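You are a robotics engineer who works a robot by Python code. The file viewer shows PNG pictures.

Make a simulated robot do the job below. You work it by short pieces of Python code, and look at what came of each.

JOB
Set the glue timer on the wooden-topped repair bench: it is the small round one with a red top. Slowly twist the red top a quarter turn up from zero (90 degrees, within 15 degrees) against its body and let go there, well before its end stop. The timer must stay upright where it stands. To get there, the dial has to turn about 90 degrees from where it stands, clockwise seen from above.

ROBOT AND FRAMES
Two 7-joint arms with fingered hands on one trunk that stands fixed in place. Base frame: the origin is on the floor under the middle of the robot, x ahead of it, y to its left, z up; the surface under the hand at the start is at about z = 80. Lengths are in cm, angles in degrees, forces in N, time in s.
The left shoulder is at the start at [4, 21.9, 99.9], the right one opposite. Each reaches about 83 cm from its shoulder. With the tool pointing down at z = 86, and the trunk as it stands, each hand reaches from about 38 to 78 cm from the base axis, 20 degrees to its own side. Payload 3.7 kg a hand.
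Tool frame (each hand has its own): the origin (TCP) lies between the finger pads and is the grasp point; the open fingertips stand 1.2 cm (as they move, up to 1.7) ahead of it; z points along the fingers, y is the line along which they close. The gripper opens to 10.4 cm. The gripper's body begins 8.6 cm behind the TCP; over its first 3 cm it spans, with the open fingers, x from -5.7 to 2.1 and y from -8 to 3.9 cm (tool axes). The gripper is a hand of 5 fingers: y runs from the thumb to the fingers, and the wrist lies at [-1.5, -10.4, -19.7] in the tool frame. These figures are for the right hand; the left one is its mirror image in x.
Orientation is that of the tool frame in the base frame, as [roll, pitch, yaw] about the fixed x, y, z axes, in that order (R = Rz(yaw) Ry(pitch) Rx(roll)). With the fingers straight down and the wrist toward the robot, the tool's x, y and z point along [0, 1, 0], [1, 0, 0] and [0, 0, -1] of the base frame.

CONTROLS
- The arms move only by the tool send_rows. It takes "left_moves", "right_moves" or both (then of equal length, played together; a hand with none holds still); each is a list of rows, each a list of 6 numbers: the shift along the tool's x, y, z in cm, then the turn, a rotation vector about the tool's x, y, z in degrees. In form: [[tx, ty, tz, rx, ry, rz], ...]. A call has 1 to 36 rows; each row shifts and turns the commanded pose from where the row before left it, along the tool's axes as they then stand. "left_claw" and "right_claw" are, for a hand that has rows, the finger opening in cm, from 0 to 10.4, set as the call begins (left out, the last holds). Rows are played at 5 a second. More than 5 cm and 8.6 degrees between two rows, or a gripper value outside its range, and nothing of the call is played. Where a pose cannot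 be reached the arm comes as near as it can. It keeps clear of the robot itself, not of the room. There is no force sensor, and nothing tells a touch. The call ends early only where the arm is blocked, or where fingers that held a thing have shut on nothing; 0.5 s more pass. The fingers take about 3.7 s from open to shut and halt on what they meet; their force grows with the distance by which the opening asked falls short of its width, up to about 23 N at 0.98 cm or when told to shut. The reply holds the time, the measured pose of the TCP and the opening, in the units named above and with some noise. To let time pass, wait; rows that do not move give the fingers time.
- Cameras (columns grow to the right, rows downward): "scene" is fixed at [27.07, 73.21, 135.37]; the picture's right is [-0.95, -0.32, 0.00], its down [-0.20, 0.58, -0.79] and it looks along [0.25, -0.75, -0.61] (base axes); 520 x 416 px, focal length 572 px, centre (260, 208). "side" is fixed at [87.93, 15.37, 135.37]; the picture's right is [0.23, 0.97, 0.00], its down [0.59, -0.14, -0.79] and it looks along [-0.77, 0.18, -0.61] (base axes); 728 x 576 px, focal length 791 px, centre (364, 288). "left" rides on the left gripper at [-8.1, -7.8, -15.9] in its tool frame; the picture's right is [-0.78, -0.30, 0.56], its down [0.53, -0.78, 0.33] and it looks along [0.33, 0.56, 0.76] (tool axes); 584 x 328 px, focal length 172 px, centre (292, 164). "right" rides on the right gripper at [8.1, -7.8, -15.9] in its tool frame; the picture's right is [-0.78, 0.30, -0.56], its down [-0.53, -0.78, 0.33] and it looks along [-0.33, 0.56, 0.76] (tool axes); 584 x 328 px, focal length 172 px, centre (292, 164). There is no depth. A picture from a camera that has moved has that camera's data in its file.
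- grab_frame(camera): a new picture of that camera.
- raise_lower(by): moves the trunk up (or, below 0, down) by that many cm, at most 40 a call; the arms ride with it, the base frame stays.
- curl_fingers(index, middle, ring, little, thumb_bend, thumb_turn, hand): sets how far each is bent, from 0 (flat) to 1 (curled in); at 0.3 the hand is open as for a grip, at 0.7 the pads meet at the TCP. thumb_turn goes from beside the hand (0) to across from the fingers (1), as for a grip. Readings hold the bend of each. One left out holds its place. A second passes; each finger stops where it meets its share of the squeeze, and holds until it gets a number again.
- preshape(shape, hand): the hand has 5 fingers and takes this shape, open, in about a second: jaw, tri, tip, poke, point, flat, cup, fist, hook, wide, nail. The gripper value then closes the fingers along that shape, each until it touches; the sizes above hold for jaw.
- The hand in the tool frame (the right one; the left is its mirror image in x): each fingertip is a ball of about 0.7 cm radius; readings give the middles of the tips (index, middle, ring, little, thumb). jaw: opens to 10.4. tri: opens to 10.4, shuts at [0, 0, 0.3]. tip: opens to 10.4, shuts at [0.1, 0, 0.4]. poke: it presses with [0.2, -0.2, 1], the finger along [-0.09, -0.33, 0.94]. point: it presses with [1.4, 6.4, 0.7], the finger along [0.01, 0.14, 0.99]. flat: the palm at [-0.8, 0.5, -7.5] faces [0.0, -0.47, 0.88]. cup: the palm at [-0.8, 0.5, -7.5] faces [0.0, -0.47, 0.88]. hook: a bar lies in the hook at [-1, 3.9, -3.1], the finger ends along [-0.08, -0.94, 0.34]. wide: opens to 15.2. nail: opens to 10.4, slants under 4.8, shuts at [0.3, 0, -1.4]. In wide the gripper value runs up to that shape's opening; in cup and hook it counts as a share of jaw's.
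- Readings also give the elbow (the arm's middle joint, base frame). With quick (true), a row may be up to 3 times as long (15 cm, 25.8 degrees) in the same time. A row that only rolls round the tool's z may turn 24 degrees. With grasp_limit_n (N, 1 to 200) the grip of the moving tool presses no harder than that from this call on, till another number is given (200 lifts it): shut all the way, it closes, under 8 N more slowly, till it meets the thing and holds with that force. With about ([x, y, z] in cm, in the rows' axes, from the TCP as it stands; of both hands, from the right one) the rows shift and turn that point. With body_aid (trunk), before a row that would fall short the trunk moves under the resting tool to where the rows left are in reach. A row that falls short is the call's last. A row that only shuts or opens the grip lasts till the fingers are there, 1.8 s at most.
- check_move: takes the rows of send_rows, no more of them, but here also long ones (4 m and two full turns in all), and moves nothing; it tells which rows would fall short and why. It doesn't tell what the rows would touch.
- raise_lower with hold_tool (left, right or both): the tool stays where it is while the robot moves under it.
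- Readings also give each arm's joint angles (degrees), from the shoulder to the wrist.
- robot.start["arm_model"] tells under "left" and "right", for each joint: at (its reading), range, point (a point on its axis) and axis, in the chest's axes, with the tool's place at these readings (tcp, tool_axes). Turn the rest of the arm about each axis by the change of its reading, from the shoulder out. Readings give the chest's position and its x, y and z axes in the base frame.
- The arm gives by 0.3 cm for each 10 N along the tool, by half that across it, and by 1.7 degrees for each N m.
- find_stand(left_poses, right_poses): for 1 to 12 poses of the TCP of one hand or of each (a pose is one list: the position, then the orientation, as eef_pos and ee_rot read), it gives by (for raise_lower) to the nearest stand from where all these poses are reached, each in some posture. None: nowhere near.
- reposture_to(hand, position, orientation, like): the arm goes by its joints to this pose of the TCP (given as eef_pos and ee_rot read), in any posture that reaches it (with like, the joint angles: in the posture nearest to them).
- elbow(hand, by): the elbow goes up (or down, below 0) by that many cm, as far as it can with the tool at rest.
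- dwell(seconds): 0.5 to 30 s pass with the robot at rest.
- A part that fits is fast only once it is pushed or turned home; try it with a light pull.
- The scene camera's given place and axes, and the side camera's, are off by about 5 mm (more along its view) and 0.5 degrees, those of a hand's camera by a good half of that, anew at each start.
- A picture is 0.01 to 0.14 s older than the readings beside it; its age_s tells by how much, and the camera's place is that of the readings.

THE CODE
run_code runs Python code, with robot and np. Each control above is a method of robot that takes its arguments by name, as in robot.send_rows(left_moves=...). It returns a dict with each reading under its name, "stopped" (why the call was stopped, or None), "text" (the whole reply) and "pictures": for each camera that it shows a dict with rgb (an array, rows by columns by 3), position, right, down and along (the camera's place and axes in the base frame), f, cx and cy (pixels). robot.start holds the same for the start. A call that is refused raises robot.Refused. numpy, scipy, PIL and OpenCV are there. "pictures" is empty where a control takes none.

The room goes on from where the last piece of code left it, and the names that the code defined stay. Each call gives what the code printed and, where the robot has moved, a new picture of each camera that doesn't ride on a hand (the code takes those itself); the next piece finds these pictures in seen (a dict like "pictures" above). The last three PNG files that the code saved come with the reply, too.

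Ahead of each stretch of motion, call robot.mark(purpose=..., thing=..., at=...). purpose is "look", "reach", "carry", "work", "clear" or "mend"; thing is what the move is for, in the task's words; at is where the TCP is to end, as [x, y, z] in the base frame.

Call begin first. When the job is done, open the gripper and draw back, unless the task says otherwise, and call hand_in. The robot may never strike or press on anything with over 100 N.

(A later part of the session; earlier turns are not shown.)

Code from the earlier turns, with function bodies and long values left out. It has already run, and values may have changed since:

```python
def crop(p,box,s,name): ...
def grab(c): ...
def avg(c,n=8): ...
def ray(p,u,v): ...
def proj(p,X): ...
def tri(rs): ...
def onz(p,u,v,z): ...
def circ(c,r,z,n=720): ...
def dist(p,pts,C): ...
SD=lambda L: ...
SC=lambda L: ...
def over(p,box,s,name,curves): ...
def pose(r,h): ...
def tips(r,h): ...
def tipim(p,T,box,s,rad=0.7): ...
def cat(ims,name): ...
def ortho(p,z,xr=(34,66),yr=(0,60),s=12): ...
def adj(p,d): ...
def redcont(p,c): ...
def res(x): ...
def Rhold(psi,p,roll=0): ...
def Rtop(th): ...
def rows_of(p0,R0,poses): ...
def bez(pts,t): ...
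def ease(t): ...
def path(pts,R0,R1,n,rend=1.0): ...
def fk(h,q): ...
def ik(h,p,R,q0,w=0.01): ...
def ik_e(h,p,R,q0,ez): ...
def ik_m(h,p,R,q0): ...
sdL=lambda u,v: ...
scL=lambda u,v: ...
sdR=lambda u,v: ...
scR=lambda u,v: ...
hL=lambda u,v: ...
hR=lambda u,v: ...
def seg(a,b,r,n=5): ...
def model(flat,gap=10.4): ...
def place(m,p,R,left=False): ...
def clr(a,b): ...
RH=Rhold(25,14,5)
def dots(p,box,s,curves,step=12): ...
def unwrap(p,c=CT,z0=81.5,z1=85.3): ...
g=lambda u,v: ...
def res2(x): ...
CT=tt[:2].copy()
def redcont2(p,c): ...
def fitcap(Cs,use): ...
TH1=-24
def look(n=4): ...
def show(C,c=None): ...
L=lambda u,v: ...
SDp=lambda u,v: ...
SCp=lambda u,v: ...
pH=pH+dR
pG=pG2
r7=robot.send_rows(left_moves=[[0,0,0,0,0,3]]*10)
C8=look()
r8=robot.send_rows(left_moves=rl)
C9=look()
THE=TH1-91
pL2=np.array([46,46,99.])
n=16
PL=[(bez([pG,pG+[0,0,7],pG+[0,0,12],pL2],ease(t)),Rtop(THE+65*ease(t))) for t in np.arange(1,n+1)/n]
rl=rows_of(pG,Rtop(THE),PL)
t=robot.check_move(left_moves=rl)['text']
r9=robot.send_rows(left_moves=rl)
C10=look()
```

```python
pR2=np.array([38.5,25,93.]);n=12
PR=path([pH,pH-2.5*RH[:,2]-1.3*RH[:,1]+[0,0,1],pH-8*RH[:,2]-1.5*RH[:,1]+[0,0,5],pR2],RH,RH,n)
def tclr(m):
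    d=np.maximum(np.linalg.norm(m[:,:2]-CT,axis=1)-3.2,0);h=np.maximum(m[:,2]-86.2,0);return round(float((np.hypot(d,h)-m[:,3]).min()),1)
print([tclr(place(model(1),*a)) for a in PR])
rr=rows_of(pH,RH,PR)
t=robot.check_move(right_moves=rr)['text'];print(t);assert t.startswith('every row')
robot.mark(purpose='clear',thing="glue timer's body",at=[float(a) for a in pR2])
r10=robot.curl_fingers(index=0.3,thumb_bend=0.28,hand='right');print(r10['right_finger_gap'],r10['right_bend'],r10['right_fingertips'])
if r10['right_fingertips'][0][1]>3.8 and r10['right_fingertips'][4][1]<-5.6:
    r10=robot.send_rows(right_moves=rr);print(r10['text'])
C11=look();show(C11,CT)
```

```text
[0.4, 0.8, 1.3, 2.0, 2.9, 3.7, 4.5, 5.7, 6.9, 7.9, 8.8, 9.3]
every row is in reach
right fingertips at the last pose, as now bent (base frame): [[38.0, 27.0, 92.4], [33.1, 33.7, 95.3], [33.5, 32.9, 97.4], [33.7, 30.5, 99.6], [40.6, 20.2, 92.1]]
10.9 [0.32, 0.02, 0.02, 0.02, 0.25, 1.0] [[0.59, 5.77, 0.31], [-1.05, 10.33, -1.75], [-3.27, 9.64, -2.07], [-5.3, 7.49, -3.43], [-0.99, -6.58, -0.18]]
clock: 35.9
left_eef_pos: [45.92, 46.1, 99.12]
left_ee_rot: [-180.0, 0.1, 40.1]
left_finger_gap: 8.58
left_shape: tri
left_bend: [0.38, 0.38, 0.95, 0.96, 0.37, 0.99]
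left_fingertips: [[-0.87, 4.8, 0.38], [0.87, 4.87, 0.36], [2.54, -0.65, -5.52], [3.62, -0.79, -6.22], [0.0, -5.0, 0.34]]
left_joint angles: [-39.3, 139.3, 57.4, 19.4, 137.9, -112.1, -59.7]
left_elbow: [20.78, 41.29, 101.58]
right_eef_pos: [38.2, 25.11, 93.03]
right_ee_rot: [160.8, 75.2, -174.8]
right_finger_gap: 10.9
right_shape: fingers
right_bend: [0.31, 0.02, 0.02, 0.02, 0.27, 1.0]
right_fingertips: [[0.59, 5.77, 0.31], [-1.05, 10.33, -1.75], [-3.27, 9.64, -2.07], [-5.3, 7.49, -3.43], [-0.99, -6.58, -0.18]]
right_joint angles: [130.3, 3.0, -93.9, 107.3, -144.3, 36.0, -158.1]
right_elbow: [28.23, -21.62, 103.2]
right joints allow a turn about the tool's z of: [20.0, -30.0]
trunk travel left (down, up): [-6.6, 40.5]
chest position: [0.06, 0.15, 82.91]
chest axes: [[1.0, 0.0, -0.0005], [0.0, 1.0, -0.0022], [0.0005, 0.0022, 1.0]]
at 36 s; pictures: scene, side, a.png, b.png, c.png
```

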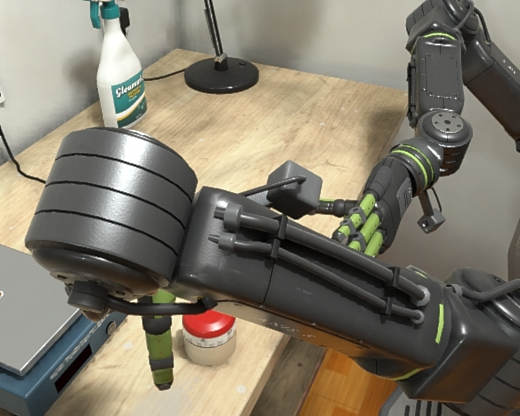

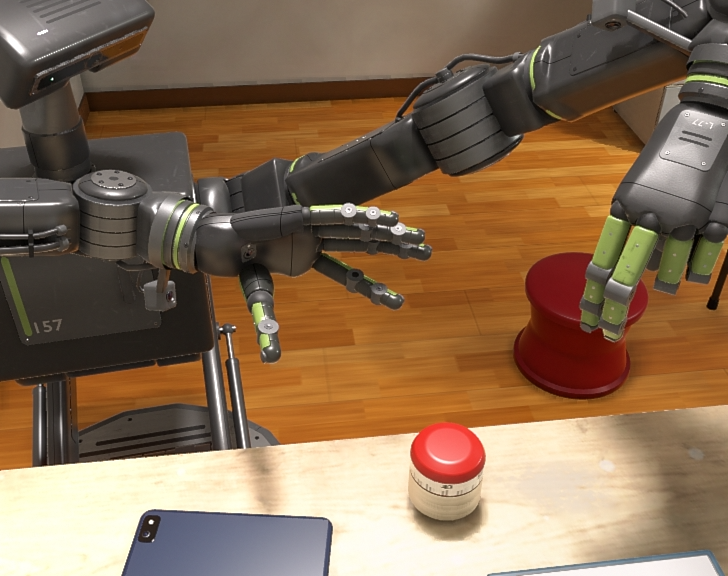

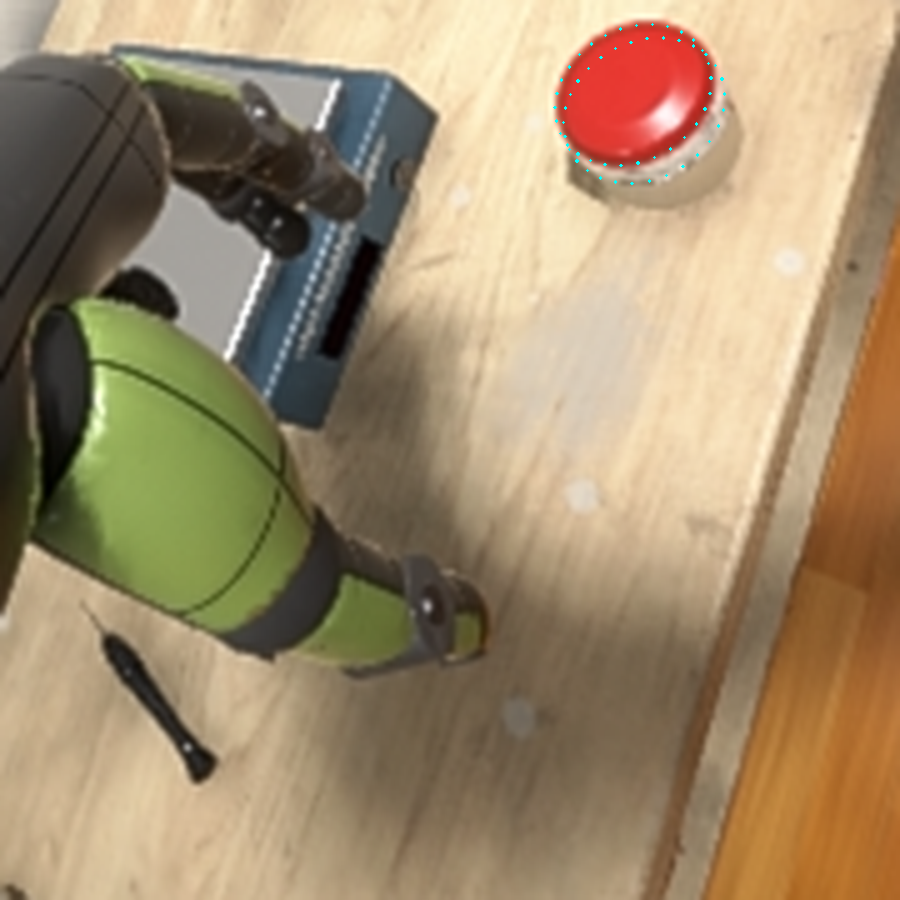

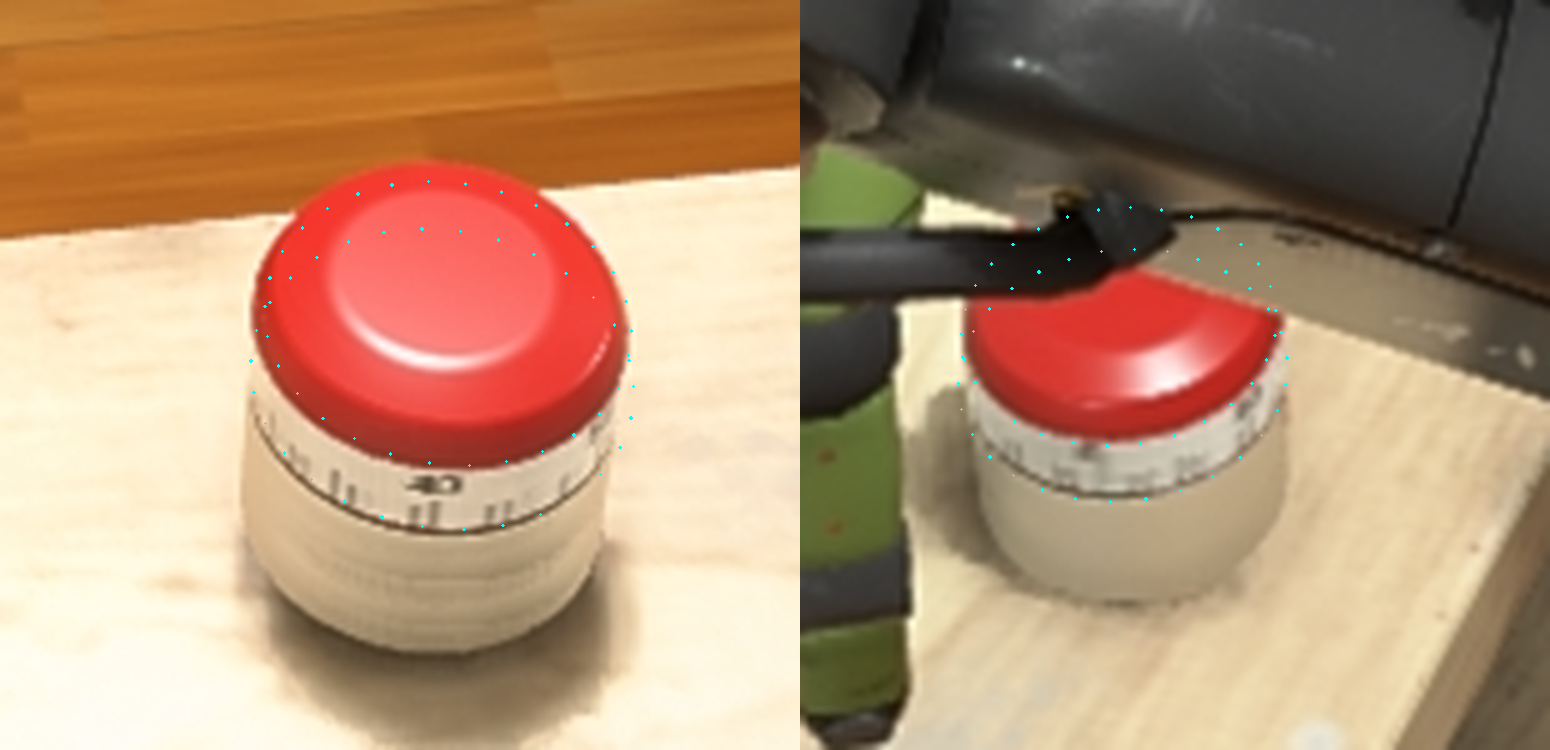

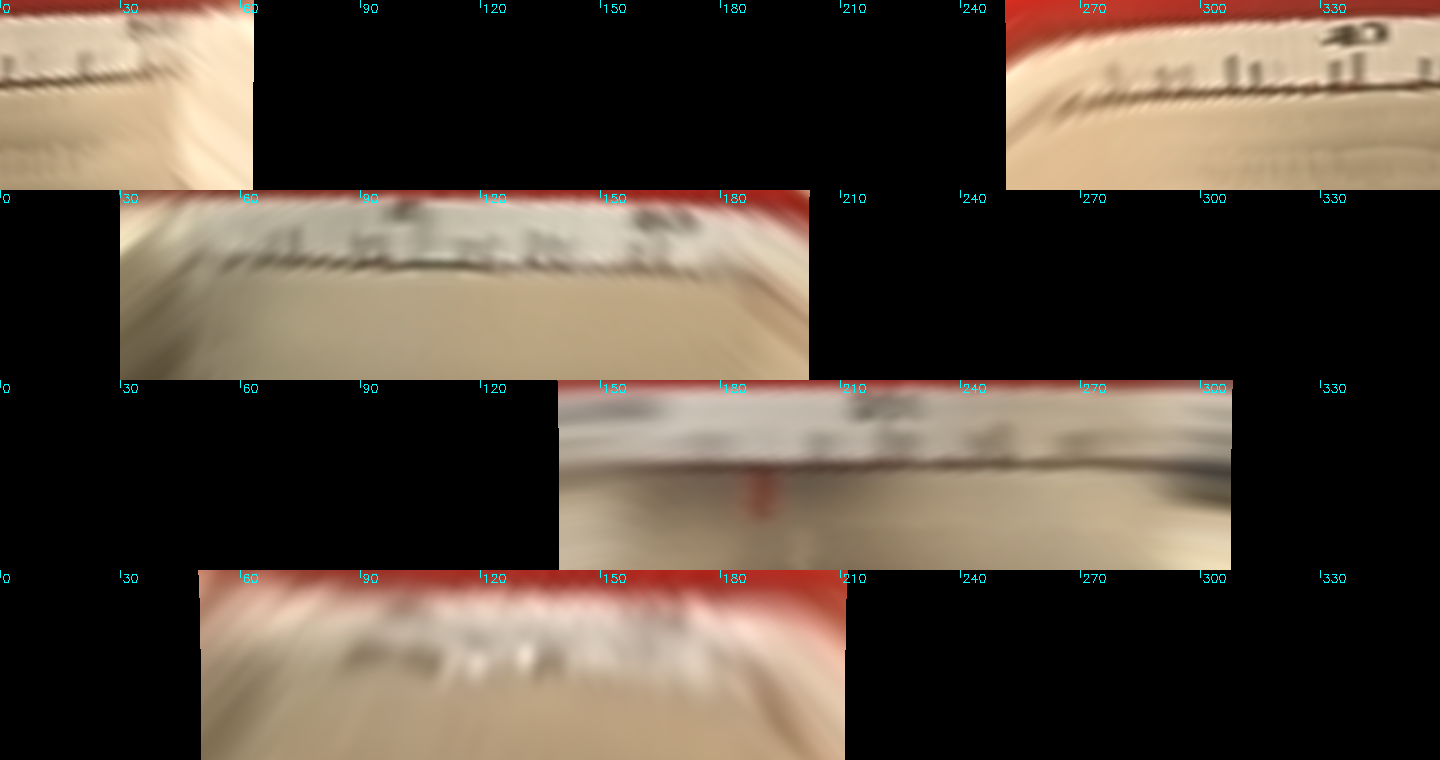

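Request:
hand_in()

```text
Handed in.
```

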